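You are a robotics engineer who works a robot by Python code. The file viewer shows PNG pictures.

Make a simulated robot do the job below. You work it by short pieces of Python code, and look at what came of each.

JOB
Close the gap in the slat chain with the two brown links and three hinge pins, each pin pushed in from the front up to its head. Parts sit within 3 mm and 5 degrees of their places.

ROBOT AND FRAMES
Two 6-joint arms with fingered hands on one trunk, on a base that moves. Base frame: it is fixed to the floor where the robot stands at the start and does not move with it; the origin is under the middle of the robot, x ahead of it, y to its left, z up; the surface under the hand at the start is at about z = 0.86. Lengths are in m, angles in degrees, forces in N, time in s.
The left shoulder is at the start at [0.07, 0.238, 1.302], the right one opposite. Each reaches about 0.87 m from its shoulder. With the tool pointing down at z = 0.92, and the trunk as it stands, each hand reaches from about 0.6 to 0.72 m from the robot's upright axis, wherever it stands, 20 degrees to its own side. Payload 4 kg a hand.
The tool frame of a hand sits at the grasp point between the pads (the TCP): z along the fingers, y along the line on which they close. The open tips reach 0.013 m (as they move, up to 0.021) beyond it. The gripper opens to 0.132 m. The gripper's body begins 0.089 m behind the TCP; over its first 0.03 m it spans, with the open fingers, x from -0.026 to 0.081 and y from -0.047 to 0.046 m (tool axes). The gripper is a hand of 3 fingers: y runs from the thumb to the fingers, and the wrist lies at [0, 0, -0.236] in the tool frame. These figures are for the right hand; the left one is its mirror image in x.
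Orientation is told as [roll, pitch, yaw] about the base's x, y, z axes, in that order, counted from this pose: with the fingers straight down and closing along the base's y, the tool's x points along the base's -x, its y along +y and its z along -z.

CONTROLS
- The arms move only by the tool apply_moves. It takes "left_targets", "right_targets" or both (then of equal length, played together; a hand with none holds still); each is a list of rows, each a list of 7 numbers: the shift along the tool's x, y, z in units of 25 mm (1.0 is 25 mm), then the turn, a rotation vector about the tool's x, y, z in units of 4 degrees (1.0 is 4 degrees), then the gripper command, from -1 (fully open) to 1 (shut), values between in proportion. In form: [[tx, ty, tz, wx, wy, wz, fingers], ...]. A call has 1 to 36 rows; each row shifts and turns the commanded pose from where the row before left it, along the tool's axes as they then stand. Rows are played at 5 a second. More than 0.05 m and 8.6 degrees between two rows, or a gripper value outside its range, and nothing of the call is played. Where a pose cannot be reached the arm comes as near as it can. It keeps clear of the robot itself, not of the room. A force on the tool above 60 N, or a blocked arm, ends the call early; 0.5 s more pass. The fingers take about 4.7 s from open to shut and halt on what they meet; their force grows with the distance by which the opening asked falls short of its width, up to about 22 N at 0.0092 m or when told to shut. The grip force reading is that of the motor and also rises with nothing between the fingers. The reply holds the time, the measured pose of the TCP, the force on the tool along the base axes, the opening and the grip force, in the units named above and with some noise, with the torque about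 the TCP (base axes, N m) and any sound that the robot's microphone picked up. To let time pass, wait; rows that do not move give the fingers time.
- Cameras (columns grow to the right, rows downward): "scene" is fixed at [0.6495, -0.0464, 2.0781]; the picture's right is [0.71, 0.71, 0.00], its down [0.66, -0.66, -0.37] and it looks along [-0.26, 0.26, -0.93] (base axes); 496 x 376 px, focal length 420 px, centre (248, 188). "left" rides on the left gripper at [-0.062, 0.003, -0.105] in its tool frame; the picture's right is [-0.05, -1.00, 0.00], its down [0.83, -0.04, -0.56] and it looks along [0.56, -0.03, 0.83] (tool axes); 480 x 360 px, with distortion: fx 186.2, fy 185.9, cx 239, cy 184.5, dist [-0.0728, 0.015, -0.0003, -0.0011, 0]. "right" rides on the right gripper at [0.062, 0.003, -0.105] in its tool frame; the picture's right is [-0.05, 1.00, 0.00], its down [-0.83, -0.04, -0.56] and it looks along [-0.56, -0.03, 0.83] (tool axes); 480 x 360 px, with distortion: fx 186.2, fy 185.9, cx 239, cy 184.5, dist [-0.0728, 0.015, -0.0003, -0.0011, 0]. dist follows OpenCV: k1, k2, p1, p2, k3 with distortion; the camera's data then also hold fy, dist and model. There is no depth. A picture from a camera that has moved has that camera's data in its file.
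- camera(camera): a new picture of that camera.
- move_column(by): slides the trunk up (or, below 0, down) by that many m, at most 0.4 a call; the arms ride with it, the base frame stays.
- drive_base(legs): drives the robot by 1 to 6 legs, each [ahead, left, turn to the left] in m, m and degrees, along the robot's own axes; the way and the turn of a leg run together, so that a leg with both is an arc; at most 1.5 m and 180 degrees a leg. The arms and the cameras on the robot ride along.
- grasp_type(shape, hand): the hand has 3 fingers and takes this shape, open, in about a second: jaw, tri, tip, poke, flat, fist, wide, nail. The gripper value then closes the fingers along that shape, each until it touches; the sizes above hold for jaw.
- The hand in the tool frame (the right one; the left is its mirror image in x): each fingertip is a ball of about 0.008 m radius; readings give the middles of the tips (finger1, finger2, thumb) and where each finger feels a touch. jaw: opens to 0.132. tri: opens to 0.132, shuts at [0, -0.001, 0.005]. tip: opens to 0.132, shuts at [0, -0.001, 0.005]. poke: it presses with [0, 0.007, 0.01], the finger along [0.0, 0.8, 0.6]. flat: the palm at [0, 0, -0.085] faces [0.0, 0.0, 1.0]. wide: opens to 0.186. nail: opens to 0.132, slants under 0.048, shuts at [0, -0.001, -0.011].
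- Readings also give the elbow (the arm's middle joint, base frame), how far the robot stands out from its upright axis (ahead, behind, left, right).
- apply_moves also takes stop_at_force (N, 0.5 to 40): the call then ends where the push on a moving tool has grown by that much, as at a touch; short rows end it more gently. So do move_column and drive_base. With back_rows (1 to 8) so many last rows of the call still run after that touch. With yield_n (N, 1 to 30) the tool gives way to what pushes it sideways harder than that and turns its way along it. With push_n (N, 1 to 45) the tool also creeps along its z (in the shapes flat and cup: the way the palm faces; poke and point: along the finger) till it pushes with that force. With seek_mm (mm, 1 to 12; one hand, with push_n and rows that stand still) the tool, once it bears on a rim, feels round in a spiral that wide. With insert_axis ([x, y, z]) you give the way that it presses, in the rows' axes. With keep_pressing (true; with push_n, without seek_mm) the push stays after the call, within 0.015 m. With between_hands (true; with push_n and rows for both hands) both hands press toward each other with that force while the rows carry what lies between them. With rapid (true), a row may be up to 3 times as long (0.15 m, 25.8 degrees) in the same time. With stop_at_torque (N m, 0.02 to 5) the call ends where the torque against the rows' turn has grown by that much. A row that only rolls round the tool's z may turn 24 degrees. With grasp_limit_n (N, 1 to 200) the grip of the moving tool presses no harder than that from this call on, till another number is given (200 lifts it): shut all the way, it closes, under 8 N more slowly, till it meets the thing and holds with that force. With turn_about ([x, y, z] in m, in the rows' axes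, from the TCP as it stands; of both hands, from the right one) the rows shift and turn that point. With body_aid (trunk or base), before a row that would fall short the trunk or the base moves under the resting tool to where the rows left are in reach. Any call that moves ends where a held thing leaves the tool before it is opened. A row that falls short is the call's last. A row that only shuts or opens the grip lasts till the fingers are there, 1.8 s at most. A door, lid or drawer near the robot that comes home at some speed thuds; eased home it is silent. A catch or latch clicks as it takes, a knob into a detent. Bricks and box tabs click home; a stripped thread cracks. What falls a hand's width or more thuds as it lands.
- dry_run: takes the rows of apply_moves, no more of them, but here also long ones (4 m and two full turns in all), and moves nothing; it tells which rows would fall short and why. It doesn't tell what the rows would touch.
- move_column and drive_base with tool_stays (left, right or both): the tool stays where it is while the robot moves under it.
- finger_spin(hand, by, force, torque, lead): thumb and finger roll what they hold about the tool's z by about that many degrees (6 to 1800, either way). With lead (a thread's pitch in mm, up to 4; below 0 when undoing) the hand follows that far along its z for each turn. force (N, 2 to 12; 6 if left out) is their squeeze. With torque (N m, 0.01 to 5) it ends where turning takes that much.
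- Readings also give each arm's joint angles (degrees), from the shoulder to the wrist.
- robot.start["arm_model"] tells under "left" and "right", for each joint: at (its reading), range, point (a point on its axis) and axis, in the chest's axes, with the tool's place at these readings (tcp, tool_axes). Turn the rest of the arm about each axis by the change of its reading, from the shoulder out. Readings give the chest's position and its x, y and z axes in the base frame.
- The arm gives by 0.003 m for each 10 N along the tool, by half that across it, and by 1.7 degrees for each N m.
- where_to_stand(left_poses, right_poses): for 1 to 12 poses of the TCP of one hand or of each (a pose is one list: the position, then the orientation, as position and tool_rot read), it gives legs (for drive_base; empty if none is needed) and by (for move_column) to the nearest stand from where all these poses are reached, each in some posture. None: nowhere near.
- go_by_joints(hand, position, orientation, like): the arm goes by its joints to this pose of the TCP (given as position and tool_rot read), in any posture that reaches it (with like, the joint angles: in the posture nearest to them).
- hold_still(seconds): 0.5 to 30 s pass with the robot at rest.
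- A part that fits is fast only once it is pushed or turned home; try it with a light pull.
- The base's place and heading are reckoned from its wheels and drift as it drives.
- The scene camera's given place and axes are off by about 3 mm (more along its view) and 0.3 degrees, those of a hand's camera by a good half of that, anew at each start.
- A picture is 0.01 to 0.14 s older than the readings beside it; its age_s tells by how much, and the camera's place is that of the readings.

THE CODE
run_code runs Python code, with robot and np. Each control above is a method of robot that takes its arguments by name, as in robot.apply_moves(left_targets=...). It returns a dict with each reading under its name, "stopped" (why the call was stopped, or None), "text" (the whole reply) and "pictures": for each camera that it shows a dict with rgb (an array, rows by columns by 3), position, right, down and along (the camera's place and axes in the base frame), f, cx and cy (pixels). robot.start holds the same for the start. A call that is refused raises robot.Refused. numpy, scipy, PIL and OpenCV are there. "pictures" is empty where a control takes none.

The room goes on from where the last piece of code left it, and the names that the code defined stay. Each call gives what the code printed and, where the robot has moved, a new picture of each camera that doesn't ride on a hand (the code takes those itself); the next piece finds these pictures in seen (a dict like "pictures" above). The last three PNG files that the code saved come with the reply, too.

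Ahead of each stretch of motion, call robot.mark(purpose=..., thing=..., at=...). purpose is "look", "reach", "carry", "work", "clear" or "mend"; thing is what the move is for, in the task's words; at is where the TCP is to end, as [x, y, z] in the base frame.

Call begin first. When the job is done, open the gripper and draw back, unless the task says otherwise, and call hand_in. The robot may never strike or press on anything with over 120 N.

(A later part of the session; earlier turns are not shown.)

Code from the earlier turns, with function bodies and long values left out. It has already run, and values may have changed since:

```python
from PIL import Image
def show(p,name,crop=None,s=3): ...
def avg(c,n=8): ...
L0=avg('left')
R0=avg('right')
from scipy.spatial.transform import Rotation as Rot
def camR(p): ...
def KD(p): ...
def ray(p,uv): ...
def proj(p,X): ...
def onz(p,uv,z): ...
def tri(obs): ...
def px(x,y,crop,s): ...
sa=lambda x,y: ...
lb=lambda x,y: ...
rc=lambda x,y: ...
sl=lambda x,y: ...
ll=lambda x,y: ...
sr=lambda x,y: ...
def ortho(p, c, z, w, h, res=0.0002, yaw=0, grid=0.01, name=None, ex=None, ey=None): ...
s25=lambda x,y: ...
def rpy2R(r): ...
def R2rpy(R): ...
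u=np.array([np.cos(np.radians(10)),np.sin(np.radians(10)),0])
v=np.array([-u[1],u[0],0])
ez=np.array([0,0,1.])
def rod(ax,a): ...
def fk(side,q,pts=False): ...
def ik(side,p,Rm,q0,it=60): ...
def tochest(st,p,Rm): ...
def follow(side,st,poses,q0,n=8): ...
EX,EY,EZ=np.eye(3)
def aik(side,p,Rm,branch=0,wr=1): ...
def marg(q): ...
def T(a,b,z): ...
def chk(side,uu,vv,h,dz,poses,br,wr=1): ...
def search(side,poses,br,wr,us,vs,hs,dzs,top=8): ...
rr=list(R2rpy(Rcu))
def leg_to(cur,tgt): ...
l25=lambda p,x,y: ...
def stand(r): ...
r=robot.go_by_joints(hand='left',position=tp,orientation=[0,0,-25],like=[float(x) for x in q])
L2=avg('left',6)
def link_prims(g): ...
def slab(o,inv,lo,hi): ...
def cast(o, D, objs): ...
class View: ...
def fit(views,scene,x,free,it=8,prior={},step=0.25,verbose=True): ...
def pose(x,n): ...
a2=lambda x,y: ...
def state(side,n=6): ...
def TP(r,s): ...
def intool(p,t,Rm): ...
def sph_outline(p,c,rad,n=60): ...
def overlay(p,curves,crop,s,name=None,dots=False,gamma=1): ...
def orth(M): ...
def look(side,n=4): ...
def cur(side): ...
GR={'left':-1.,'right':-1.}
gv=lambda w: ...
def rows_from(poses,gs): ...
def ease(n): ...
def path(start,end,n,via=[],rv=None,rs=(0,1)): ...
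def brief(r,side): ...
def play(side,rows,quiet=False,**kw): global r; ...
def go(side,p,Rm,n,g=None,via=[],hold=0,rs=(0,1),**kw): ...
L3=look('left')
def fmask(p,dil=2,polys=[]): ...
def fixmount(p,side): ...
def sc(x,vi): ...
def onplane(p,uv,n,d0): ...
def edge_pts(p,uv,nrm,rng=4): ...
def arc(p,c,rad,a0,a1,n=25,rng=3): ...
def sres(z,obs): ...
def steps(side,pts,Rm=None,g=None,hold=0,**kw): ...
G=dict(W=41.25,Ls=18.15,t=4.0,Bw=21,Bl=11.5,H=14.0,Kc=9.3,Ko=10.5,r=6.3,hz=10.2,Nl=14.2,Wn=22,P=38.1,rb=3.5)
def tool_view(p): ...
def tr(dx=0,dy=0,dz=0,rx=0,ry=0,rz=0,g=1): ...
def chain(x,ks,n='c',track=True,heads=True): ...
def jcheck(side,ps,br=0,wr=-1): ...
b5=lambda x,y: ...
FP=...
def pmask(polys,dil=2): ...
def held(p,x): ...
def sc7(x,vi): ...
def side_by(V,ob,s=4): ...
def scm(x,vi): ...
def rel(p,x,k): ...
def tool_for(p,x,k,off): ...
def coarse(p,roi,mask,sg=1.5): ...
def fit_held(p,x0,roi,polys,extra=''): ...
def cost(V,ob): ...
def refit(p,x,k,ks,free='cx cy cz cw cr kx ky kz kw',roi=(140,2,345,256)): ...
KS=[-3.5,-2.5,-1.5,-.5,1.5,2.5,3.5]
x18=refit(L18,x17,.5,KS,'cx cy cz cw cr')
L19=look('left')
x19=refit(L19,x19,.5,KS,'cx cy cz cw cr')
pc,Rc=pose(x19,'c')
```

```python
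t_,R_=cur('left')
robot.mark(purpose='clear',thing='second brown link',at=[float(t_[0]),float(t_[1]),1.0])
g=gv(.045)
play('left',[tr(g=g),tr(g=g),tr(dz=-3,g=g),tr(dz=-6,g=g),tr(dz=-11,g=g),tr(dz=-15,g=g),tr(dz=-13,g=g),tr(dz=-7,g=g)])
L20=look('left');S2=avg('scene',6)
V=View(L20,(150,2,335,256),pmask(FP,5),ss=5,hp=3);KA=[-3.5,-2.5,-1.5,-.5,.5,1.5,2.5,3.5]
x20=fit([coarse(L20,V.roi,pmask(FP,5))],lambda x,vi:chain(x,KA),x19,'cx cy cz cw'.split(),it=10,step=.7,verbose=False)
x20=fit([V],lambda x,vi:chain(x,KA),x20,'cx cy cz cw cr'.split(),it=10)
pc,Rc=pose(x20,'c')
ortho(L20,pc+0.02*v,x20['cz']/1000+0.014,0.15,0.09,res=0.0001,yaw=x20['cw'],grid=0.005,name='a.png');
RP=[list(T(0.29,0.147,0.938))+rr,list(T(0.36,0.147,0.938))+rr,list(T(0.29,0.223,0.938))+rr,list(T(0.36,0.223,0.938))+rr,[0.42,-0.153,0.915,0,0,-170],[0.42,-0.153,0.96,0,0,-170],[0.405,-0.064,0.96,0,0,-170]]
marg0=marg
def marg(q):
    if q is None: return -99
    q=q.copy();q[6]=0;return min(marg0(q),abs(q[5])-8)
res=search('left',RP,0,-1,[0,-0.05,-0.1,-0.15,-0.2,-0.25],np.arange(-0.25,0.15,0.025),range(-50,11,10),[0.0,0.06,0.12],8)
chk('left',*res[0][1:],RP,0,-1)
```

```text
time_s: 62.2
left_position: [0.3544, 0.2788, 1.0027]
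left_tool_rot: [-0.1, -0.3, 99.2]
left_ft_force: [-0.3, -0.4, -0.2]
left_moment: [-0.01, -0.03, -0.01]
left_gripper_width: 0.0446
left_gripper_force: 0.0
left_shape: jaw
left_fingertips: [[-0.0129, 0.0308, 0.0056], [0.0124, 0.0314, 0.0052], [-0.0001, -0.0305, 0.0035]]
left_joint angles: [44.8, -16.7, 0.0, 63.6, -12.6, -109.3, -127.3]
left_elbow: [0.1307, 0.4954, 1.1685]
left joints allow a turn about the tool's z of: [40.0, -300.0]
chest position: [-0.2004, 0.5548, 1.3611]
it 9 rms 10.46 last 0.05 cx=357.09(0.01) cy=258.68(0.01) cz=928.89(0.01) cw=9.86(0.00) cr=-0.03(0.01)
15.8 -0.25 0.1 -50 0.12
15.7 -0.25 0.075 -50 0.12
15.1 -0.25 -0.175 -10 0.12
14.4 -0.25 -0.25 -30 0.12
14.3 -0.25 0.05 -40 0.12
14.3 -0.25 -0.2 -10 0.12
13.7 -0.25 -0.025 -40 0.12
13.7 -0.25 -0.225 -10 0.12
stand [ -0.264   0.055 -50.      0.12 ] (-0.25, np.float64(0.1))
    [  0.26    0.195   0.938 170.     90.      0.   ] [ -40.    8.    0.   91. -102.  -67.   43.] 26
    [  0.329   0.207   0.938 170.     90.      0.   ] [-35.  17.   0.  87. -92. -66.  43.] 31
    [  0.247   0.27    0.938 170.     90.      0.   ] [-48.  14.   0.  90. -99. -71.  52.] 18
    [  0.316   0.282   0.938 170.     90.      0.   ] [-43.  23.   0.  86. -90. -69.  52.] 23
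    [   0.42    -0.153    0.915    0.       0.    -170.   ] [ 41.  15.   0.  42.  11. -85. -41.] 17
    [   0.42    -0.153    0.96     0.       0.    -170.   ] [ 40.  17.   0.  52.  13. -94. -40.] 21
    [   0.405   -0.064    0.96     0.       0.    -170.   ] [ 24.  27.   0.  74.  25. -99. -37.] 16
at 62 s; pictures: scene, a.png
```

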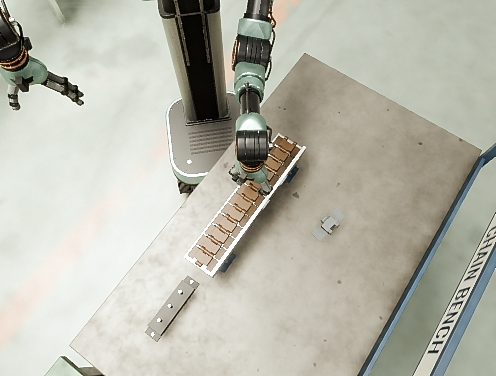

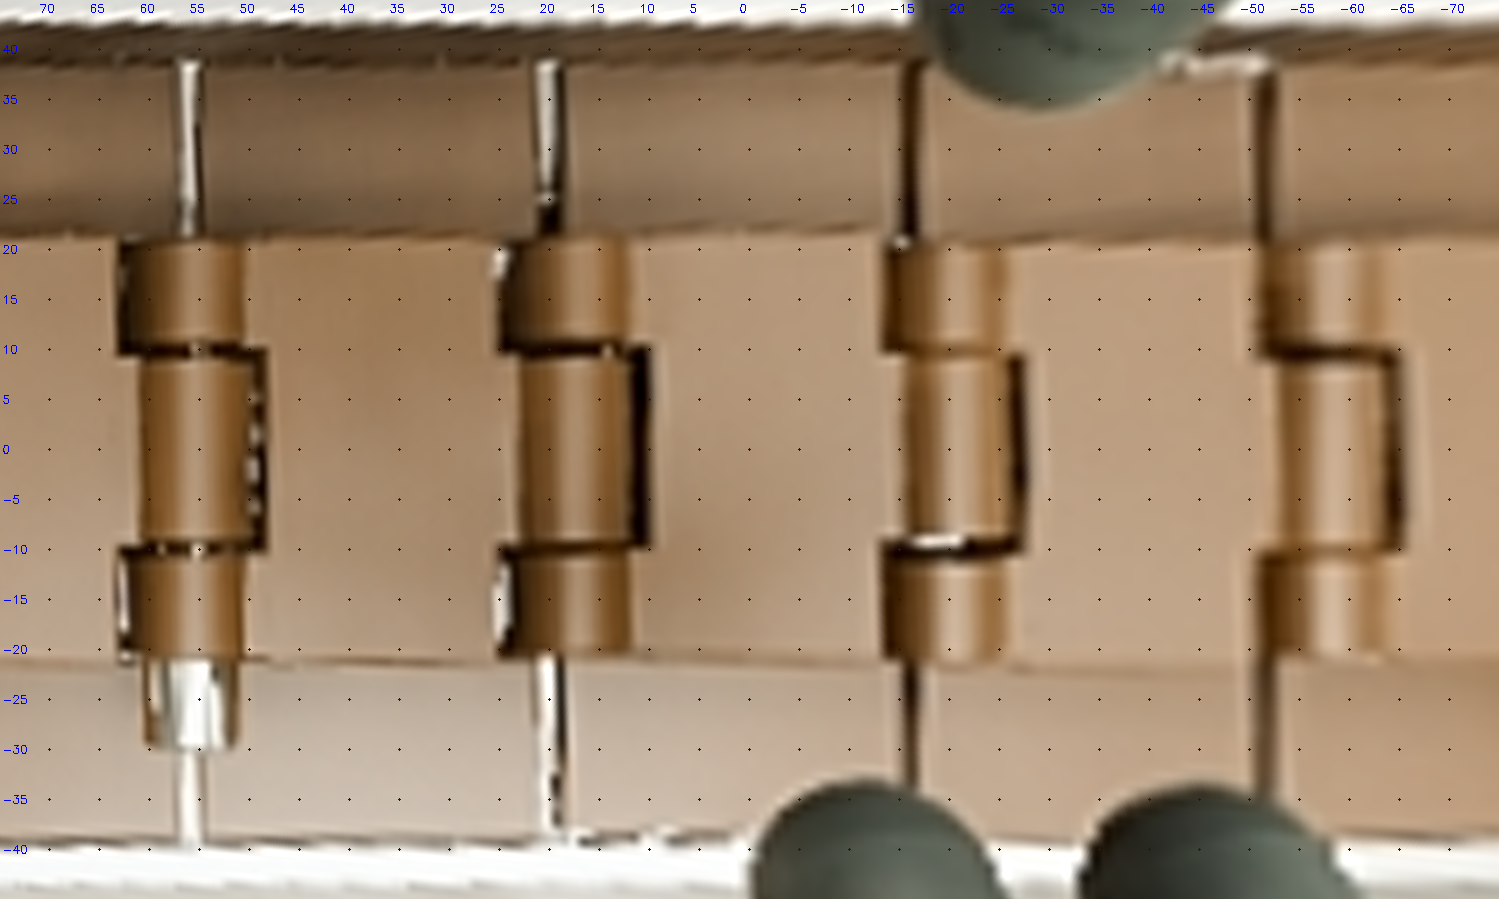

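```python
def Rins(pitch=0,roll=0):
    # left hand: z along u (pitched down), camera (-x) up
    R_=np.array([-ez,np.cross(u,-ez),u]).T
    return rod(v,np.radians(pitch))@R_@rod(EZ,np.radians(roll))
print(Rins())
def PL(p,Rm): return [float(a) for a in p]+[float(a) for a in R2rpy(Rm)]
RP=[PL(T(a,b,0.938),Rins(c)) for a in (0.29,0.36) for b in (0.147,0.223) for c in (0,25)]+[[0.42,-0.153,0.915,0,0,10],[0.42,-0.153,0.97,0,0,10],[0.405,-0.064,0.97,0,0,10]]
res=search('left',RP,0,-1,[-0.2,-0.25,-0.3],np.arange(-0.05,0.2,0.025),[-45,-40,-36,-30],[0.06,0.09,0.12],14)
chk('left',*res[0][1:],RP,0,-1)
chk('left',-0.28,0.05,-36,0.06,RP,0,-1)
```

```text
[[ 0.     -0.1736  0.9848]
 [ 0.      0.9848  0.1736]
 [-1.      0.      0.    ]]
10.4 -0.2 0.05 -30 0.12
10.2 -0.2 0.075 -36 0.12
10.1 -0.2 0.1 -40 0.12
9.5 -0.2 0.125 -45 0.12
9.4 -0.2 0.025 -30 0.12
8.9 -0.25 0.0 -30 0.12
8.0 -0.25 0.025 -36 0.12
8.0 -0.25 -0.025 -30 0.12
7.8 -0.2 0.15 -45 0.09
7.7 -0.2 0.125 -40 0.09
7.4 -0.2 0.1 -36 0.09
7.3 -0.25 0.05 -36 0.09
7.3 -0.25 0.05 -40 0.12
7.1 -0.2 0.05 -36 0.12
stand [ -0.206   0.015 -30.      0.12 ] (-0.2, np.float64(0.05))
    [  0.26    0.195   0.938  10.    -90.      0.   ] [ -38.   -0.    0.   91. -125.  -52. -131.] 23
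    [  0.26    0.195   0.938   0.    -65.     10.   ] [ -45.    4.    0.  115.  -72.  -39. -179.] 21
    [  0.247   0.27    0.938  10.    -90.      0.   ] [ -44.   10.    0.   91. -119.  -56. -125.] 22
    [  0.247   0.27    0.938   0.    -65.     10.   ] [ -54.   20.    0.  115.  -70.  -44. -162.] 12
    [  0.329   0.207   0.938  10.    -90.      0.   ] [ -30.    7.    0.   88. -116.  -49. -135.] 30
    [  0.329   0.207   0.938   0.    -65.     10.   ] [-36.  14.   0. 111. -58. -43. 177.] 30
    [  0.316   0.282   0.938  10.    -90.      0.   ] [ -37.   17.    0.   88. -110.  -53. -128.] 29
    [  0.316   0.282   0.938   0.    -65.     10.   ] [ -46.   30.    0.  111.  -58.  -46. -165.] 20
    [ 0.42  -0.153  0.915  0.     0.    10.   ] [ 46.  -7.   0.  35.  -5. -82. 136.] 10
    [ 0.42  -0.153  0.97   0.     0.    10.   ] [ 44.  -7.   0.  50.  -5. -94. 135.] 16
    [ 0.405 -0.064  0.97   0.     0.    10.   ] [  30.   -0.    0.   74.   -0. -104.  130.] 11
stand [ -0.284   0.001 -36.      0.06 ] (-0.28, 0.05)
    [  0.26    0.195   0.938  10.    -90.      0.   ] [ -40.   15.    0.  104.  -98.  -55. -147.] 26
    [  0.26    0.195   0.938   0.    -65.     10.   ] [ -46.   30.    0.  124.  -48.  -59. -177.] 20
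    [  0.247   0.27    0.938  10.    -90.      0.   ] [ -49.   26.    0.  103.  -93.  -61. -137.] 17
    [  0.247   0.27    0.938   0.    -65.     10.   ] [ -61.   52.    0.  123.  -48.  -66. -150.] 5
    [  0.329   0.207   0.938  10.    -90.      0.   ] [ -32.   23.    0.   98.  -89.  -54. -148.] 34
    [  0.329   0.207   0.938   0.    -65.     10.   ] [ -38.   41.    0.  116.  -38.  -60. -174.] 28
    [  0.316   0.282   0.938  10.    -90.      0.   ] [ -41.   34.    0.   97.  -85.  -59. -137.] 25
    [  0.316   0.282   0.938   0.    -65.     10.   ] [ -56.   64.    0.  116.  -38.  -64. -146.] 10
    [ 0.42  -0.153  0.915  0.     0.    10.   ] [ 56.   5.   0.  29.   3. -85. 132.] 4
    [ 0.42  -0.153  0.97   0.     0.    10.   ] [ 54.   5.   0.  42.   3. -97. 132.] 17
    [ 0.405 -0.064  0.97   0.     0.    10.   ] [  39.   14.    0.   67.   11. -107.  130.] 8
at 62 s; pictures: none, as the robot has not moved
```

```python
c=T(-0.22,0.07,0)
leg=leg_to(r['robot x, y, heading'],[c[0],c[1],r['robot x, y, heading'][2]]);print(leg)
robot.mark(purpose='reach',thing='first hinge pin',at=[0.408,-0.056,0.918])
r=robot.move_column(by=0.06)
r=robot.drive_base(legs=[leg]);print(r['stopped'])
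r=robot.grasp_type(shape='tip',hand='left');print(r['text']);GR['left']=-1
L21=look('left');show(L21,'a.png',s=2.5)
```

```text
[0.28598578548296144, -0.44291203155070563, 0.0]
None
time_s: 68.0
left_position: [0.3253, -0.253, 1.0636]
left_tool_rot: [0.0, -0.1, 99.1]
left_ft_force: [-0.3, 0.7, -0.1]
left_moment: [0.03, 0.05, 0.0]
left_gripper_width: 0.1299
left_gripper_force: 0.3
left_shape: tip
left_fingertips: [[-0.012, 0.0737, 0.006], [0.0118, 0.072, 0.0062], [0.0003, -0.0722, 0.0051]]
left_joint angles: [44.8, -16.6, 0.0, 63.7, -12.4, -109.3, -127.4]
left_elbow: [0.1041, -0.035, 1.2275]
right_position: [-0.1081, -0.506, 1.2791]
right_tool_rot: [0.1, 0.1, -35.9]
right_ft_force: [-0.1, -0.2, -0.3]
right_moment: [0.01, 0.03, 0.03]
right_gripper_width: 0.1318
right_gripper_force: 0.0
right_shape: jaw
right_fingertips: [[0.0118, 0.0743, 0.0049], [-0.0121, 0.0751, 0.0047], [-0.0007, -0.075, 0.0045]]
right_joint angles: [-8.7, 139.6, 0.0, 119.6, -47.8, 59.8, 111.7]
right_elbow: [-0.38, -0.41, 1.6605]
trunk travel left (down, up): [-0.867, 0.073]
robot x, y, heading: [-0.2287, 0.0285, -35.9]
stands out: [0.68, 0.266, 0.305, 0.523]
chest position: [-0.2267, 0.0244, 1.4227]
chest axes: [[0.8105, -0.5858, -0.0026], [0.5858, 0.8105, 0.0009], [0.0015, -0.0022, 1.0]]
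at 68 s; pictures: scene, a.png
```

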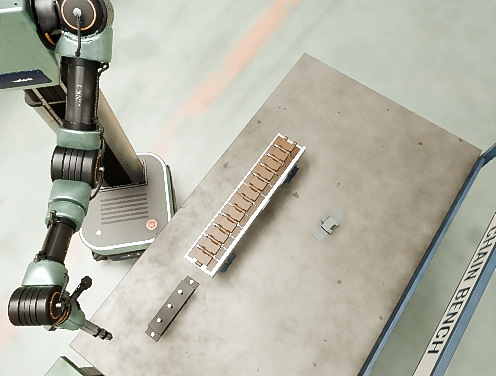

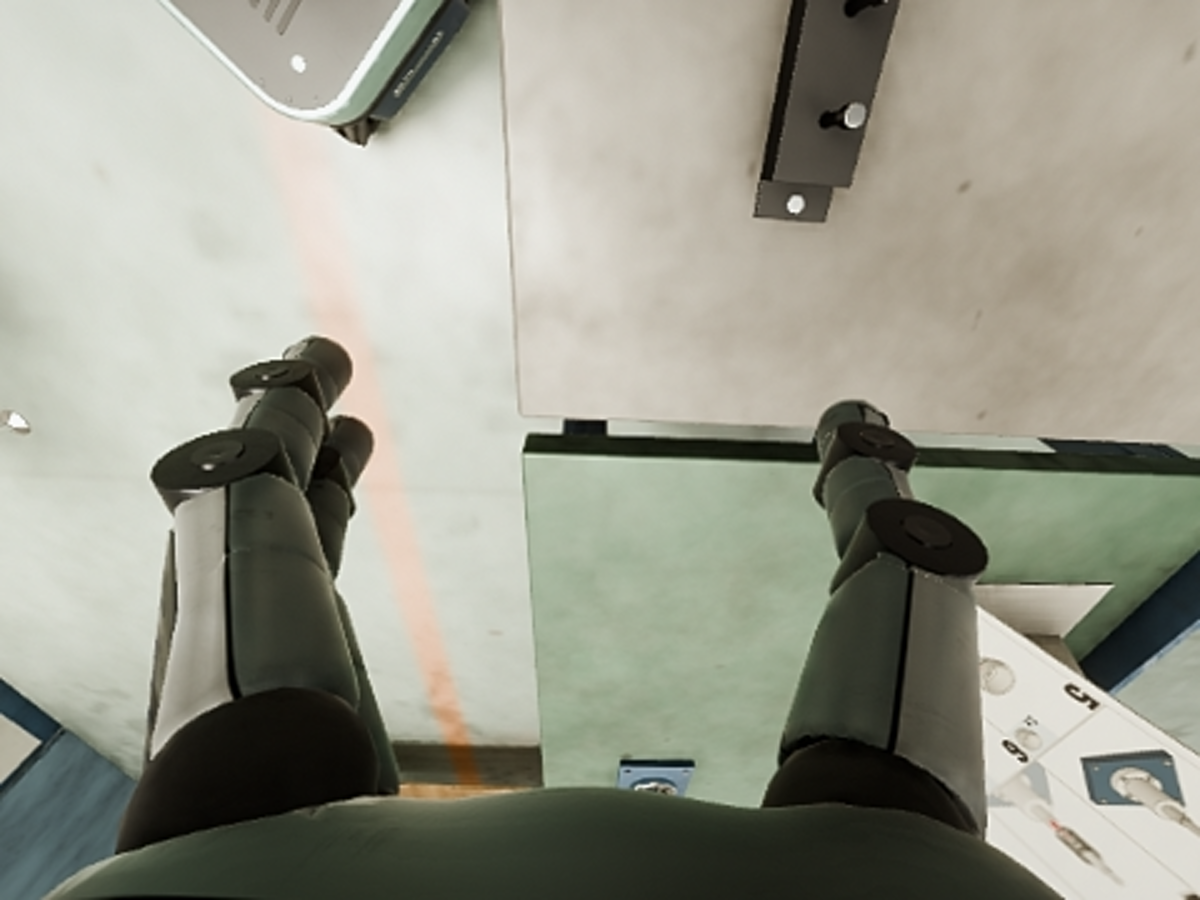

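```python
h1=onz(L21,px(855,115,(0,0),2.5),0.914);b1=onz(L21,px(828,120,(0,0),2.5),0.881);print(h1,b1,onz(L21,px(796,204,(0,0),2.5),0.866))
tg=np.array([h1[0],h1[1],0.945]);Rg=rpy2R([0,0,100])
ps=path(cur('left'),(tg,Rg),16,[[tg[0],tg[1],1.01]]);rows=rows_from(ps,[gv(.02)]*16);d=robot.dry_run(left_targets=rows);print(d['text'])
if 'every row' in d['text']:
    robot.mark(purpose='reach',thing='first hinge pin',at=[float(h1[0]),float(h1[1]),0.916])
    play('left',rows)
    L22=look('left');print(L22['t'],R2rpy(L22['R']));show(L22,'a.png',s=2.5);show(L22,'b.png',(180,110,300,220),9)
```

```text
[ 0.4229 -0.1488  0.914 ] [ 0.4243 -0.1484  0.881 ] [ 0.4298 -0.189   0.866 ]
every row is in reach
left fingertips at the last pose, as now bent (base frame): [[0.35, -0.151, 0.94], [0.355, -0.174, 0.94], [0.495, -0.137, 0.941]]
time_s: 71.5
left_position: [0.4232, -0.1496, 0.9452]
left_tool_rot: [0.1, 0.1, 100.2]
left_ft_force: [0.1, 0.2, -0.3]
left_moment: [0.0, 0.01, -0.04]
left_gripper_width: 0.0187
left_gripper_force: 0.0
left_shape: tip
left_fingertips: [[-0.0114, 0.0185, 0.0043], [0.0125, 0.0184, 0.0065], [-0.0006, -0.0194, 0.0033]]
left_joint angles: [44.1, 0.2, 0.0, 46.2, 0.3, -90.1, -134.2]
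left_elbow: [0.1603, 0.0391, 1.2137]
left joints allow a turn about the tool's z of: [30.0, -300.0]
chest position: [-0.2263, 0.0245, 1.4227]
[ 0.423  -0.1495  0.9462] [  0.1095  -0.0865 100.0208]
at 72 s; pictures: scene, a.png, b.png
```

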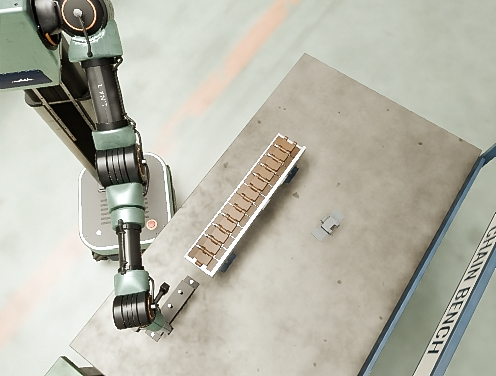

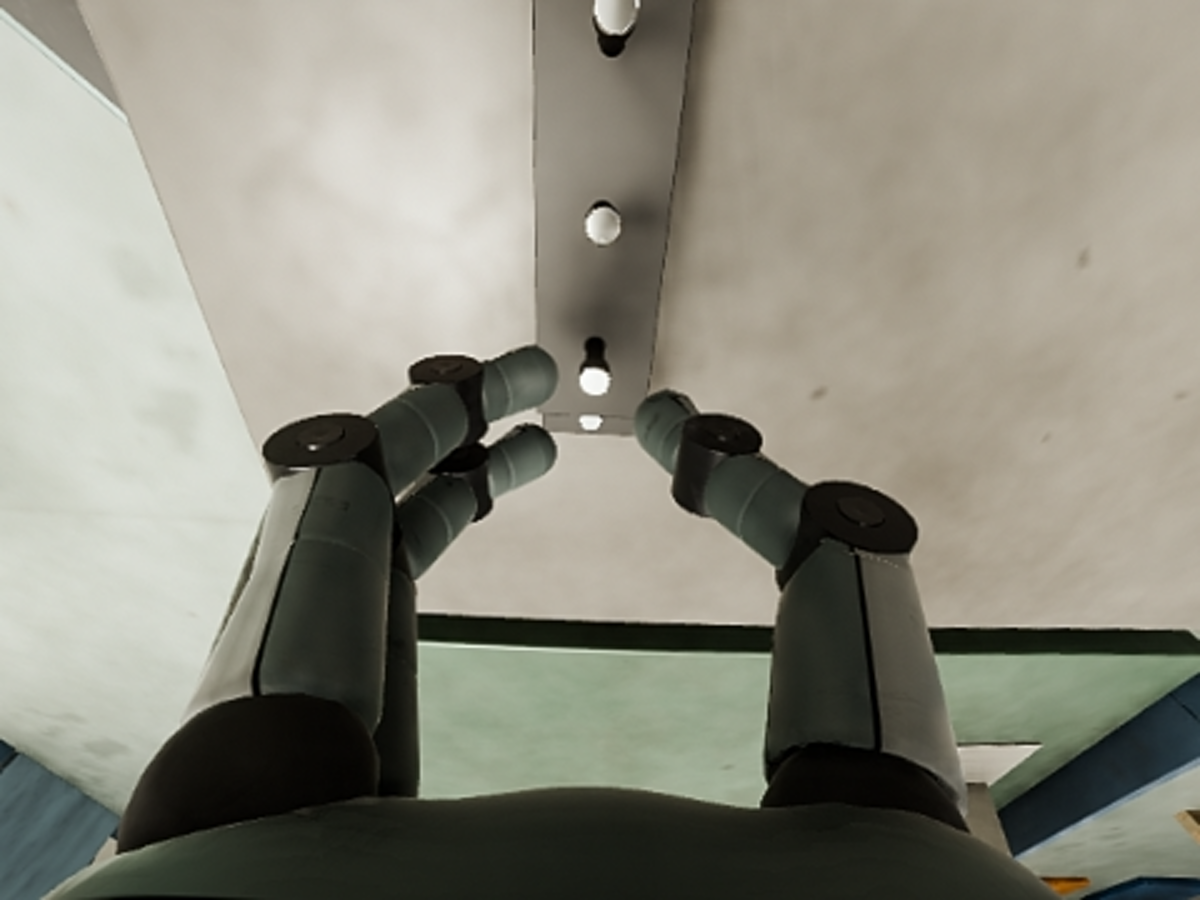

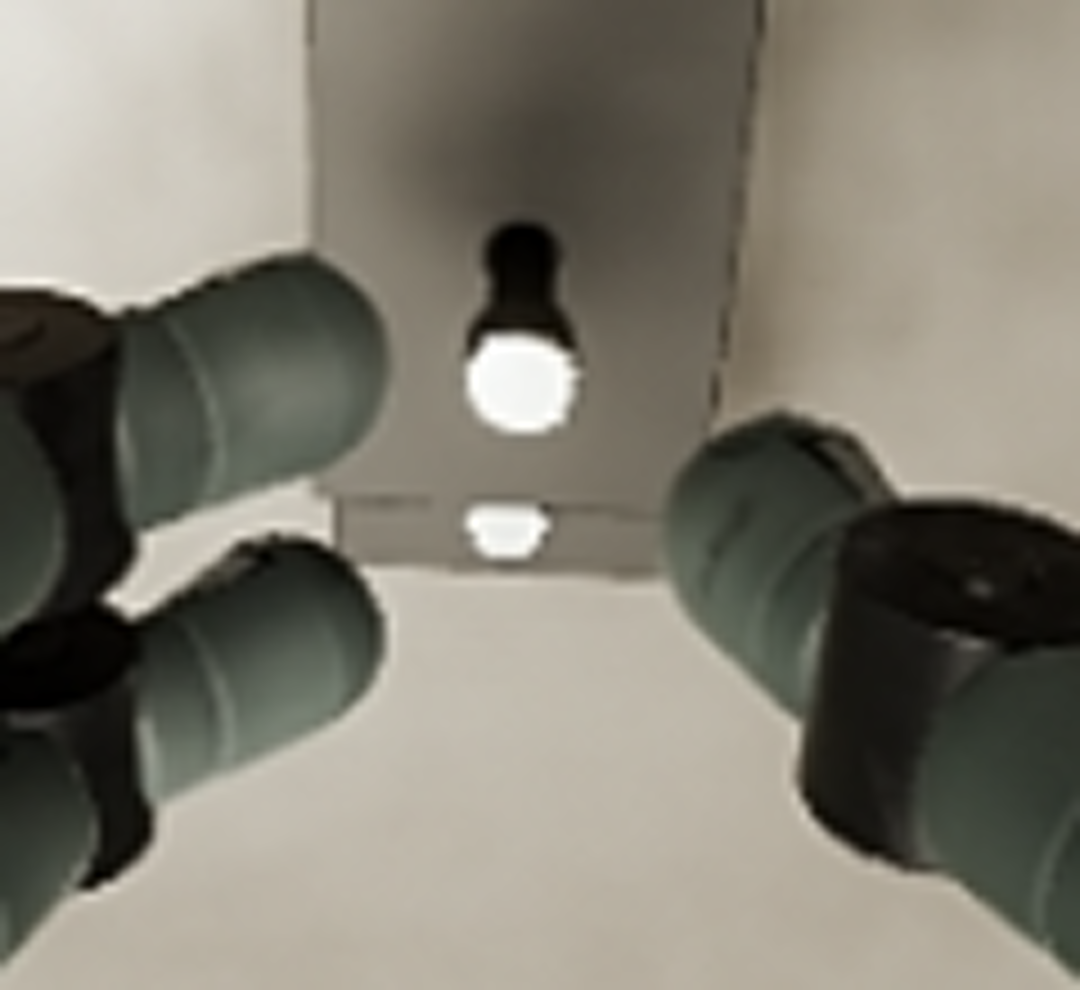

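```python
def gshow(p,name,crop,s,gamma=0.55): return overlay(p,[],crop,s,name,gamma=gamma)
A=gshow(L3,None,(70,0,110,24),20);B=gshow(L2,None,(125,20,165,44),20);C=gshow(L0,None,(40,0,80,24),20);D=gshow(L21,None,(318,35,358,59),20)
Image.fromarray(np.vstack([np.hstack([A,B]),np.hstack([C,D])])).save('a.png')
Image.fromarray(np.hstack([gshow(L22,None,(223,128,253,168),18),gshow(L22,None,(226,70,256,110),18),gshow(L22,None,(231,0,261,40),18)])).save('b.png')
gshow(R0,'c.png',(338,85,415,118),18);
```

```text
at 72 s; pictures: a.png, b.png, c.png
```

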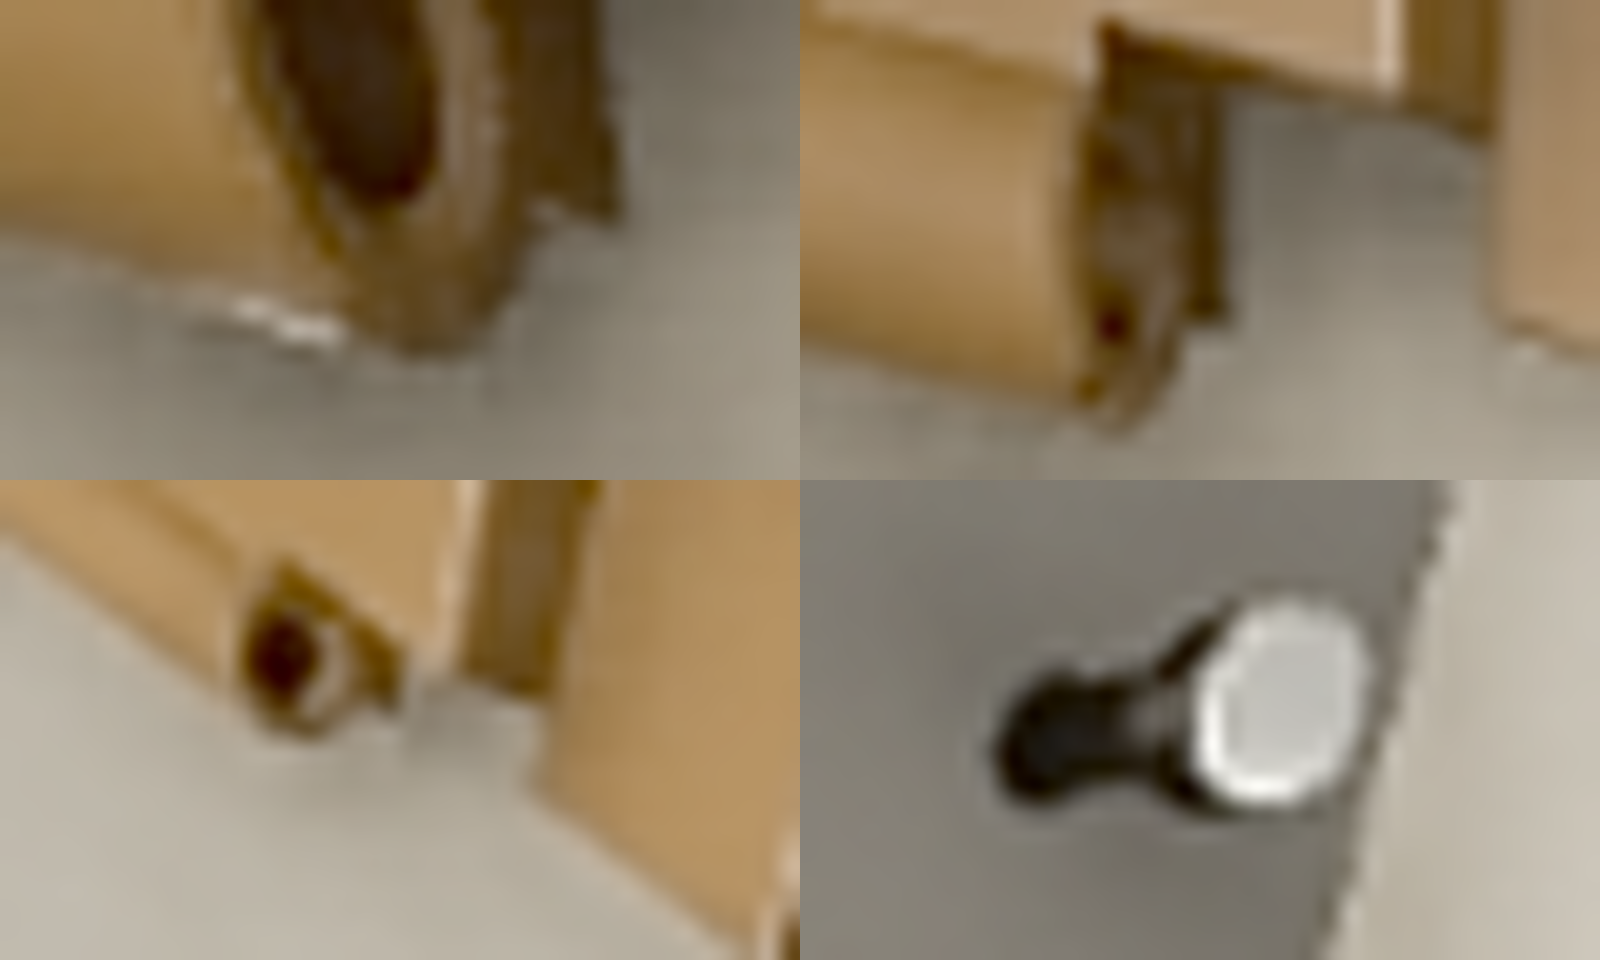

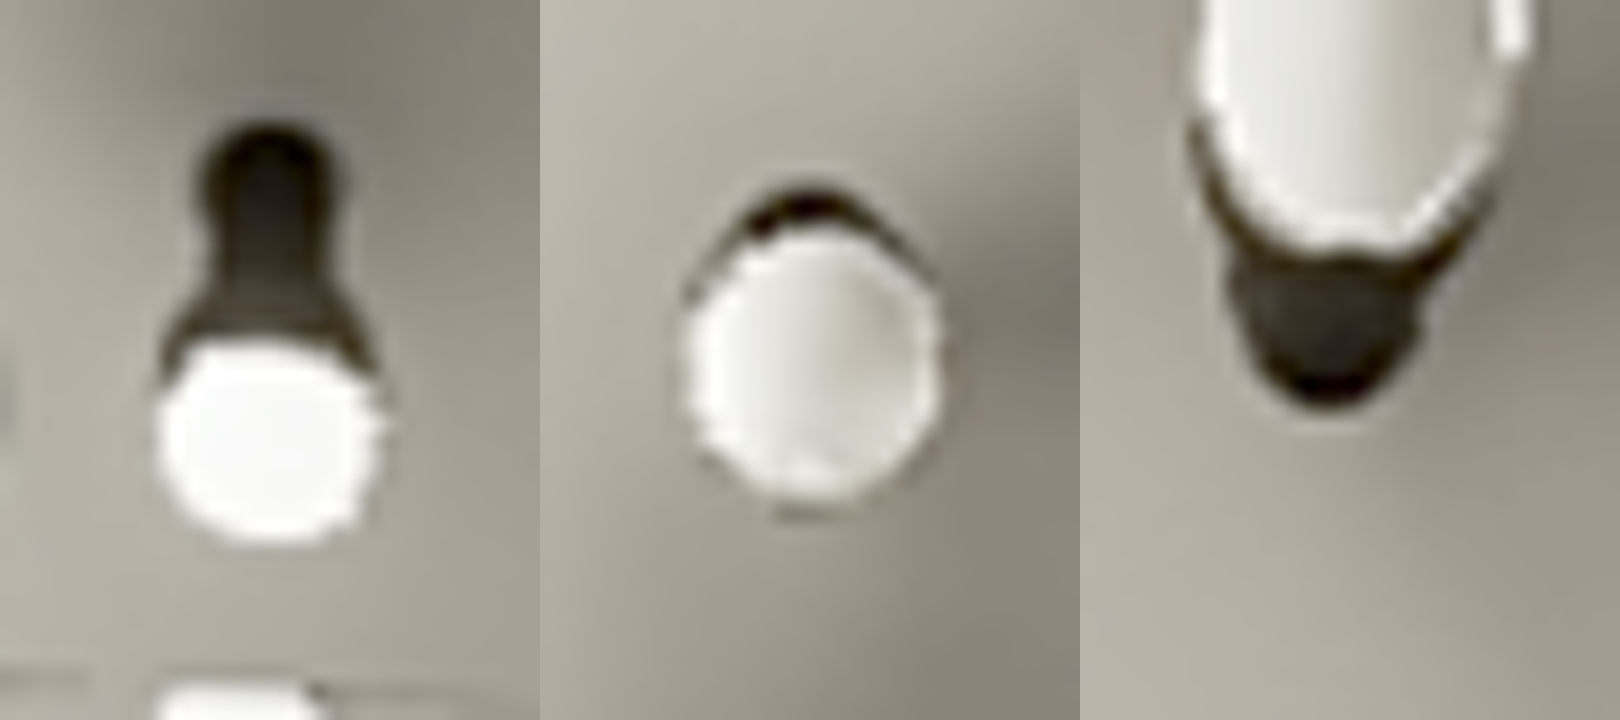

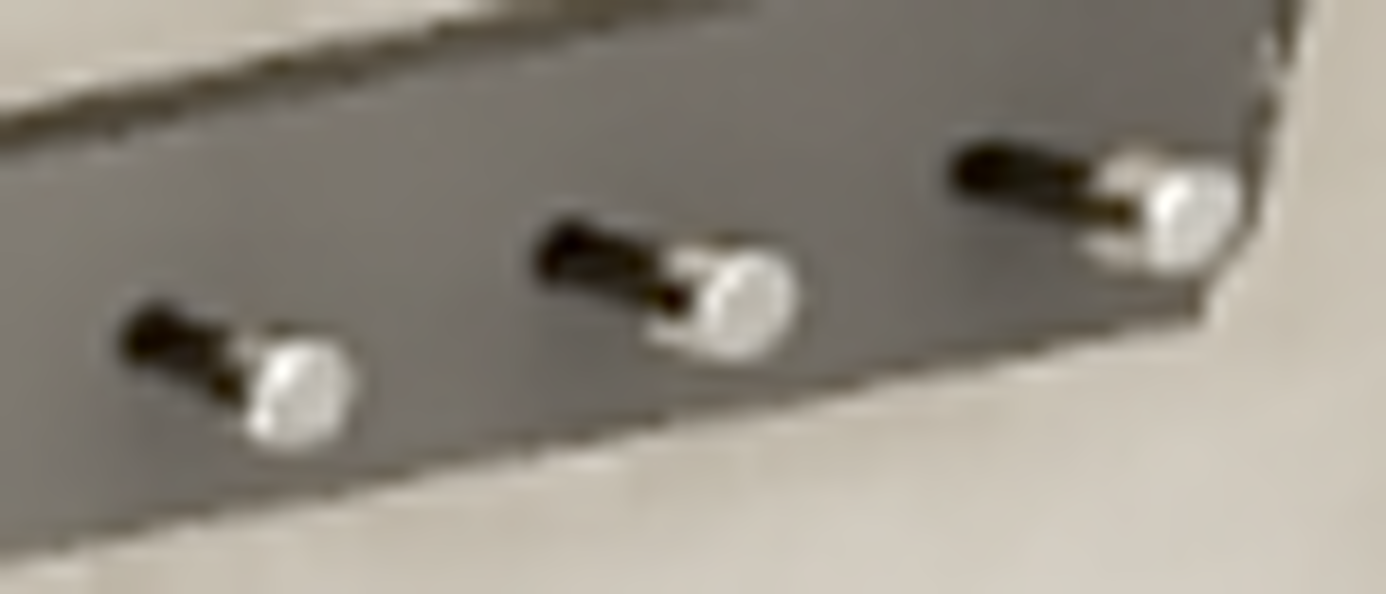

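```python
def pin_prims(x): return [('c',0,0,x['hl'],0,0,x['hr'],0),('c',1,x['hl'],x.get('pl',51),0,0,x['pr'],0)]
def rack(x,ks=(0,1,2),n='q'):
    p,Rm=pose(x,n);Rp=np.array([-Rm[:,2],Rm[:,1],Rm[:,0]]).T
    ob=[(p+Rm[:,1]*k*x['qs']/1000,Rp,(pin_prims(x) if k in ks else [])+[('c',2,x['qh']-.05,x['qh']+1,0,0,x['qb'],0)]) for k in range(3)]
    ob.append((p,Rm,[('b',0,(-x['qW'],-x['qe'],-52),(x['qW'],90+x['qe'],-x['qh']))]))
    return ob
xq=dict(G,qx=423.5,qy=-148.8,qz=913,qw=10,qs=45,qh=32,qb=3.7,qW=22,qe=29,pr=3.0,ox=0,oy=0)
Vq=[View(L22,(205,1,290,163),fmask(L22,3)&pmask([[(190,135),(226,135),(226,165),(190,165)],[(252,153),(300,153),(300,170),(252,170)]]),hp=3),View(L21,(300,1,365,72),hp=3)]
def scq(x,vi): return rack(dict(x,qx=x['qx']+vi*x['ox'],qy=x['qy']+vi*x['oy']))
xq=fit([coarse(V.p,V.roi,None) for V in Vq],scq,xq,'qx qy qz qw ox oy'.split(),it=12,step=.7)
xq=fit(Vq,scq,xq,'qx qy qz qw ox oy qh qb qW pr hr'.split(),it=12)
Image.fromarray(side_by(Vq[0],scq(xq,0),6)).save('a.png')
def pinframe(beta,A=np.array([-11.8,10.,5]),Th=np.array([0,-11.,4])):
    e2=(A-Th)/np.linalg.norm(A-Th);zz=EZ-e2*e2[2];zz/=np.linalg.norm(zz);n=np.cross(zz,e2)
    b=np.radians(beta);e1=np.cos(b)*zz+np.sin(b)*n;return np.array([e1,e2,np.cross(e1,e2)]).T
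E=pinframe(38);print(E)
st=stand(r);print(st)
Ri=np.array([u,v,ez]).T@E.T
for a in (0.29,0.36):
  for b in (0.152,0.228): print(a,b,np.round(aik('left',*tochest(st,T(a,b,0.94),Ri),0,-1)))
def Rrack(al):
    e3=np.array([np.cos(np.radians(al)),np.sin(np.radians(al)),0]);return np.array([-ez,np.cross(e3,-ez),e3]).T@E.T
for al in range(0,360,20):
    qs=[aik('left',*tochest(st,p,Rrack(al)),0,-1) for p in ([0.4235,-0.149,0.91],[0.408,-0.06,0.96])]
    print(al,[None if q is None else np.round(q) for q in qs],np.degrees(Rot.from_matrix(Ri@Rrack(al).T).magnitude()).round())
```

```text
it 5 rms 9.31 last 0.01 qx=422.77(0.04) qy=-149.60(0.02) qz=916.40(0.07) qw=9.82(0.03) ox=-1.40(0.05) oy=-0.22(0.07)
it 10 rms 7.03 last 0.02 qx=422.72(0.02) qy=-149.66(0.01) qz=915.77(0.04) qw=9.68(0.02) ox=-1.12(0.04) oy=0.30(0.04) qh=30.74(0.08) qb=4.04(0.02) qW=22.13(0.02) pr=3.40(0.06) hr=4.74(0.01)
[[-0.5207 -0.4894 -0.6995]
 [-0.3301  0.871  -0.3638]
 [ 0.7873  0.0415 -0.6151]]
(-0.2263, 0.0245, -35.9, 0.12090000000000001)
0.29 0.152 [ -45.   16.    0.  123.  -41.  -57. -162.]
0.29 0.228 [ -58.   36.    0.  123.  -40.  -58. -139.]
0.36 0.152 [ -38.   29.    0.  117.  -30.  -60. -159.]
0.36 0.228 [ -52.   49.    0.  117.  -29.  -59. -136.]
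0 [None, None] 90.0
20 [None, None] 90.0
40 [None, None] 94.0
60 [None, array([  34.,   23.,    0.,   50.,   56.,  -95., -160.])] 100.0
80 [array([  37.,   14.,    0.,   40.,   50.,  -73., -146.]), array([  21.,   26.,    0.,   69.,   61.,  -83., -136.])] 109.0
100 [array([  24.,   13.,    0.,   61.,   45.,  -65., -121.]), array([  11.,   27.,    0.,   83.,   57.,  -71., -113.])] 120.0
120 [array([ 16.,   9.,   0.,  73.,  31., -58., -95.]), array([  4.,  24.,   0.,  94.,  42., -63., -87.])] 132.0
140 [array([ 13.,   3.,   0.,  79.,  10., -54., -68.]), array([  1.,  17.,   0., 100.,  21., -63., -63.])] 145.0
160 [array([ 13.,  -4.,   0.,  78., -13., -54., -42.]), array([  2.,   7.,   0., 101.,  -2., -66., -43.])] 159.0
180 [array([ 17., -10.,   0.,  72., -34., -59., -16.]), array([  5.,  -2.,   0.,  98., -22., -70., -25.])] 173.0
200 [array([ 26., -13.,   0.,  59., -46., -67.,  10.]), array([ 11.,  -8.,   0.,  89., -38., -77.,  -5.])] 173.0
220 [array([ 40., -13.,   0.,  34., -50., -74.,  36.]), array([ 20., -10.,   0.,  77., -46., -86.,  16.])] 159.0
240 [None, array([ 30.,  -9.,   0.,  61., -46., -95.,  36.])] 145.0
260 [None, array([  44.,   -7.,    0.,   39.,  -39., -101.,   59.])] 132.0
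280 [None, None] 120.0
300 [None, None] 109.0
320 [None, None] 100.0
340 [None, None] 94.0
at 72 s; pictures: a.png
```

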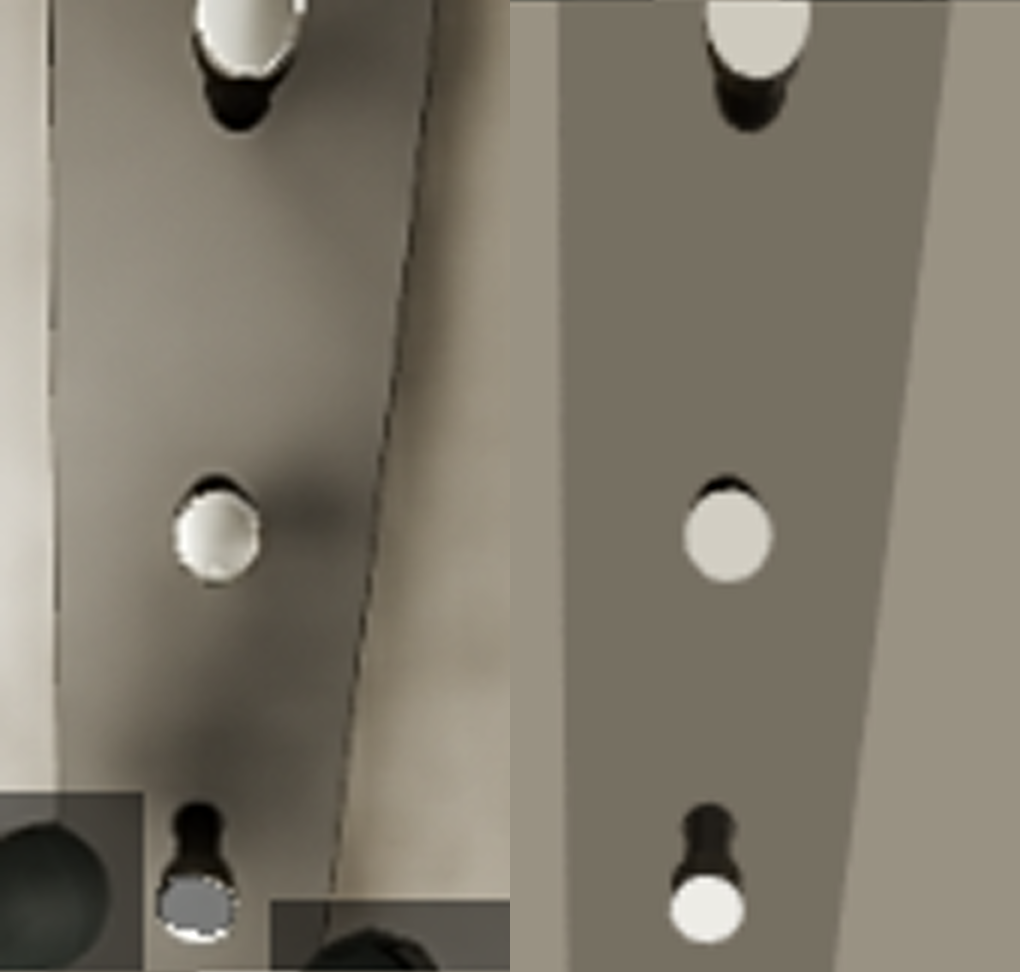

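```python
A_=np.array([-11.8,10.0,5.]);Th_=np.array([0,-10.8,4.])
E=pinframe(40,A_,Th_);Hc=Th_+(A_-Th_)*0.517-2.5*E[:,2];print(E,Hc,E.T@(A_-Hc),E.T@(Th_-Hc),E.T@(np.array([12,8,5])-Hc))
Htop=Hc-4.5*E[:,0]
Rg=Rrack(120);top=pose(xq,'q')[0];tg=top+[0,0,0.018]-Rg@Htop/1000;print(tg,R2rpy(Rg))
ps=path(cur('left'),(tg,Rg),10,[cur('left')[0]]);rows=rows_from(ps,[GR['left']]*10);d=robot.dry_run(left_targets=rows);print(d['text'],np.abs(rows).max(0))
if 'every row' in d['text']:
    play('left',rows)
    L23=look('left');print(L23['t'],R2rpy(L23['R']));show(L23,'a.png',s=2.5);show(L23,'b.png',(170,60,310,200),7)
```

```text
[[-0.5433 -0.493  -0.6795]
 [-0.345   0.869  -0.3546]
 [ 0.7654  0.0418 -0.6422]] [-4.4017  0.8402  6.1226] [-0.     11.5606  2.5   ] [  0.     -12.3743   2.5   ] [-12.2404  -1.911  -12.9639]
[ 0.4248 -0.147   0.9361] [ 24.2646  32.9081 155.9606]
every row is in reach
left fingertips at the last pose, as now bent (base frame): [[0.407, -0.16, 0.932], [0.426, -0.168, 0.944], [0.437, -0.136, 0.926]] [0.0408 0.0448 0.0665 0.1848 1.3197 1.5009 0.697 ]
time_s: 74.4
left_position: [0.4261, -0.1472, 0.9351]
left_tool_rot: [24.4, 32.9, 155.7]
left_ft_force: [0.9, -0.5, 0.8]
left_moment: [-0.02, 0.03, 0.0]
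left_gripper_width: 0.0187
left_gripper_force: 0.2
left_shape: tip
left_fingertips: [[-0.0114, 0.0185, 0.0043], [0.0125, 0.0184, 0.0065], [-0.0006, -0.0194, 0.0033]]
left_joint angles: [15.0, 10.6, 0.0, 78.8, 32.5, -59.7, -93.2]
left_elbow: [0.0906, 0.1626, 1.125]
left joints allow a turn about the tool's z of: [80.0, -260.0]
chest position: [-0.2267, 0.0259, 1.4215]
[ 0.4248 -0.1478  0.936 ] [ 24.4531  32.9854 155.7637]
at 74 s; pictures: scene, a.png, b.png
```

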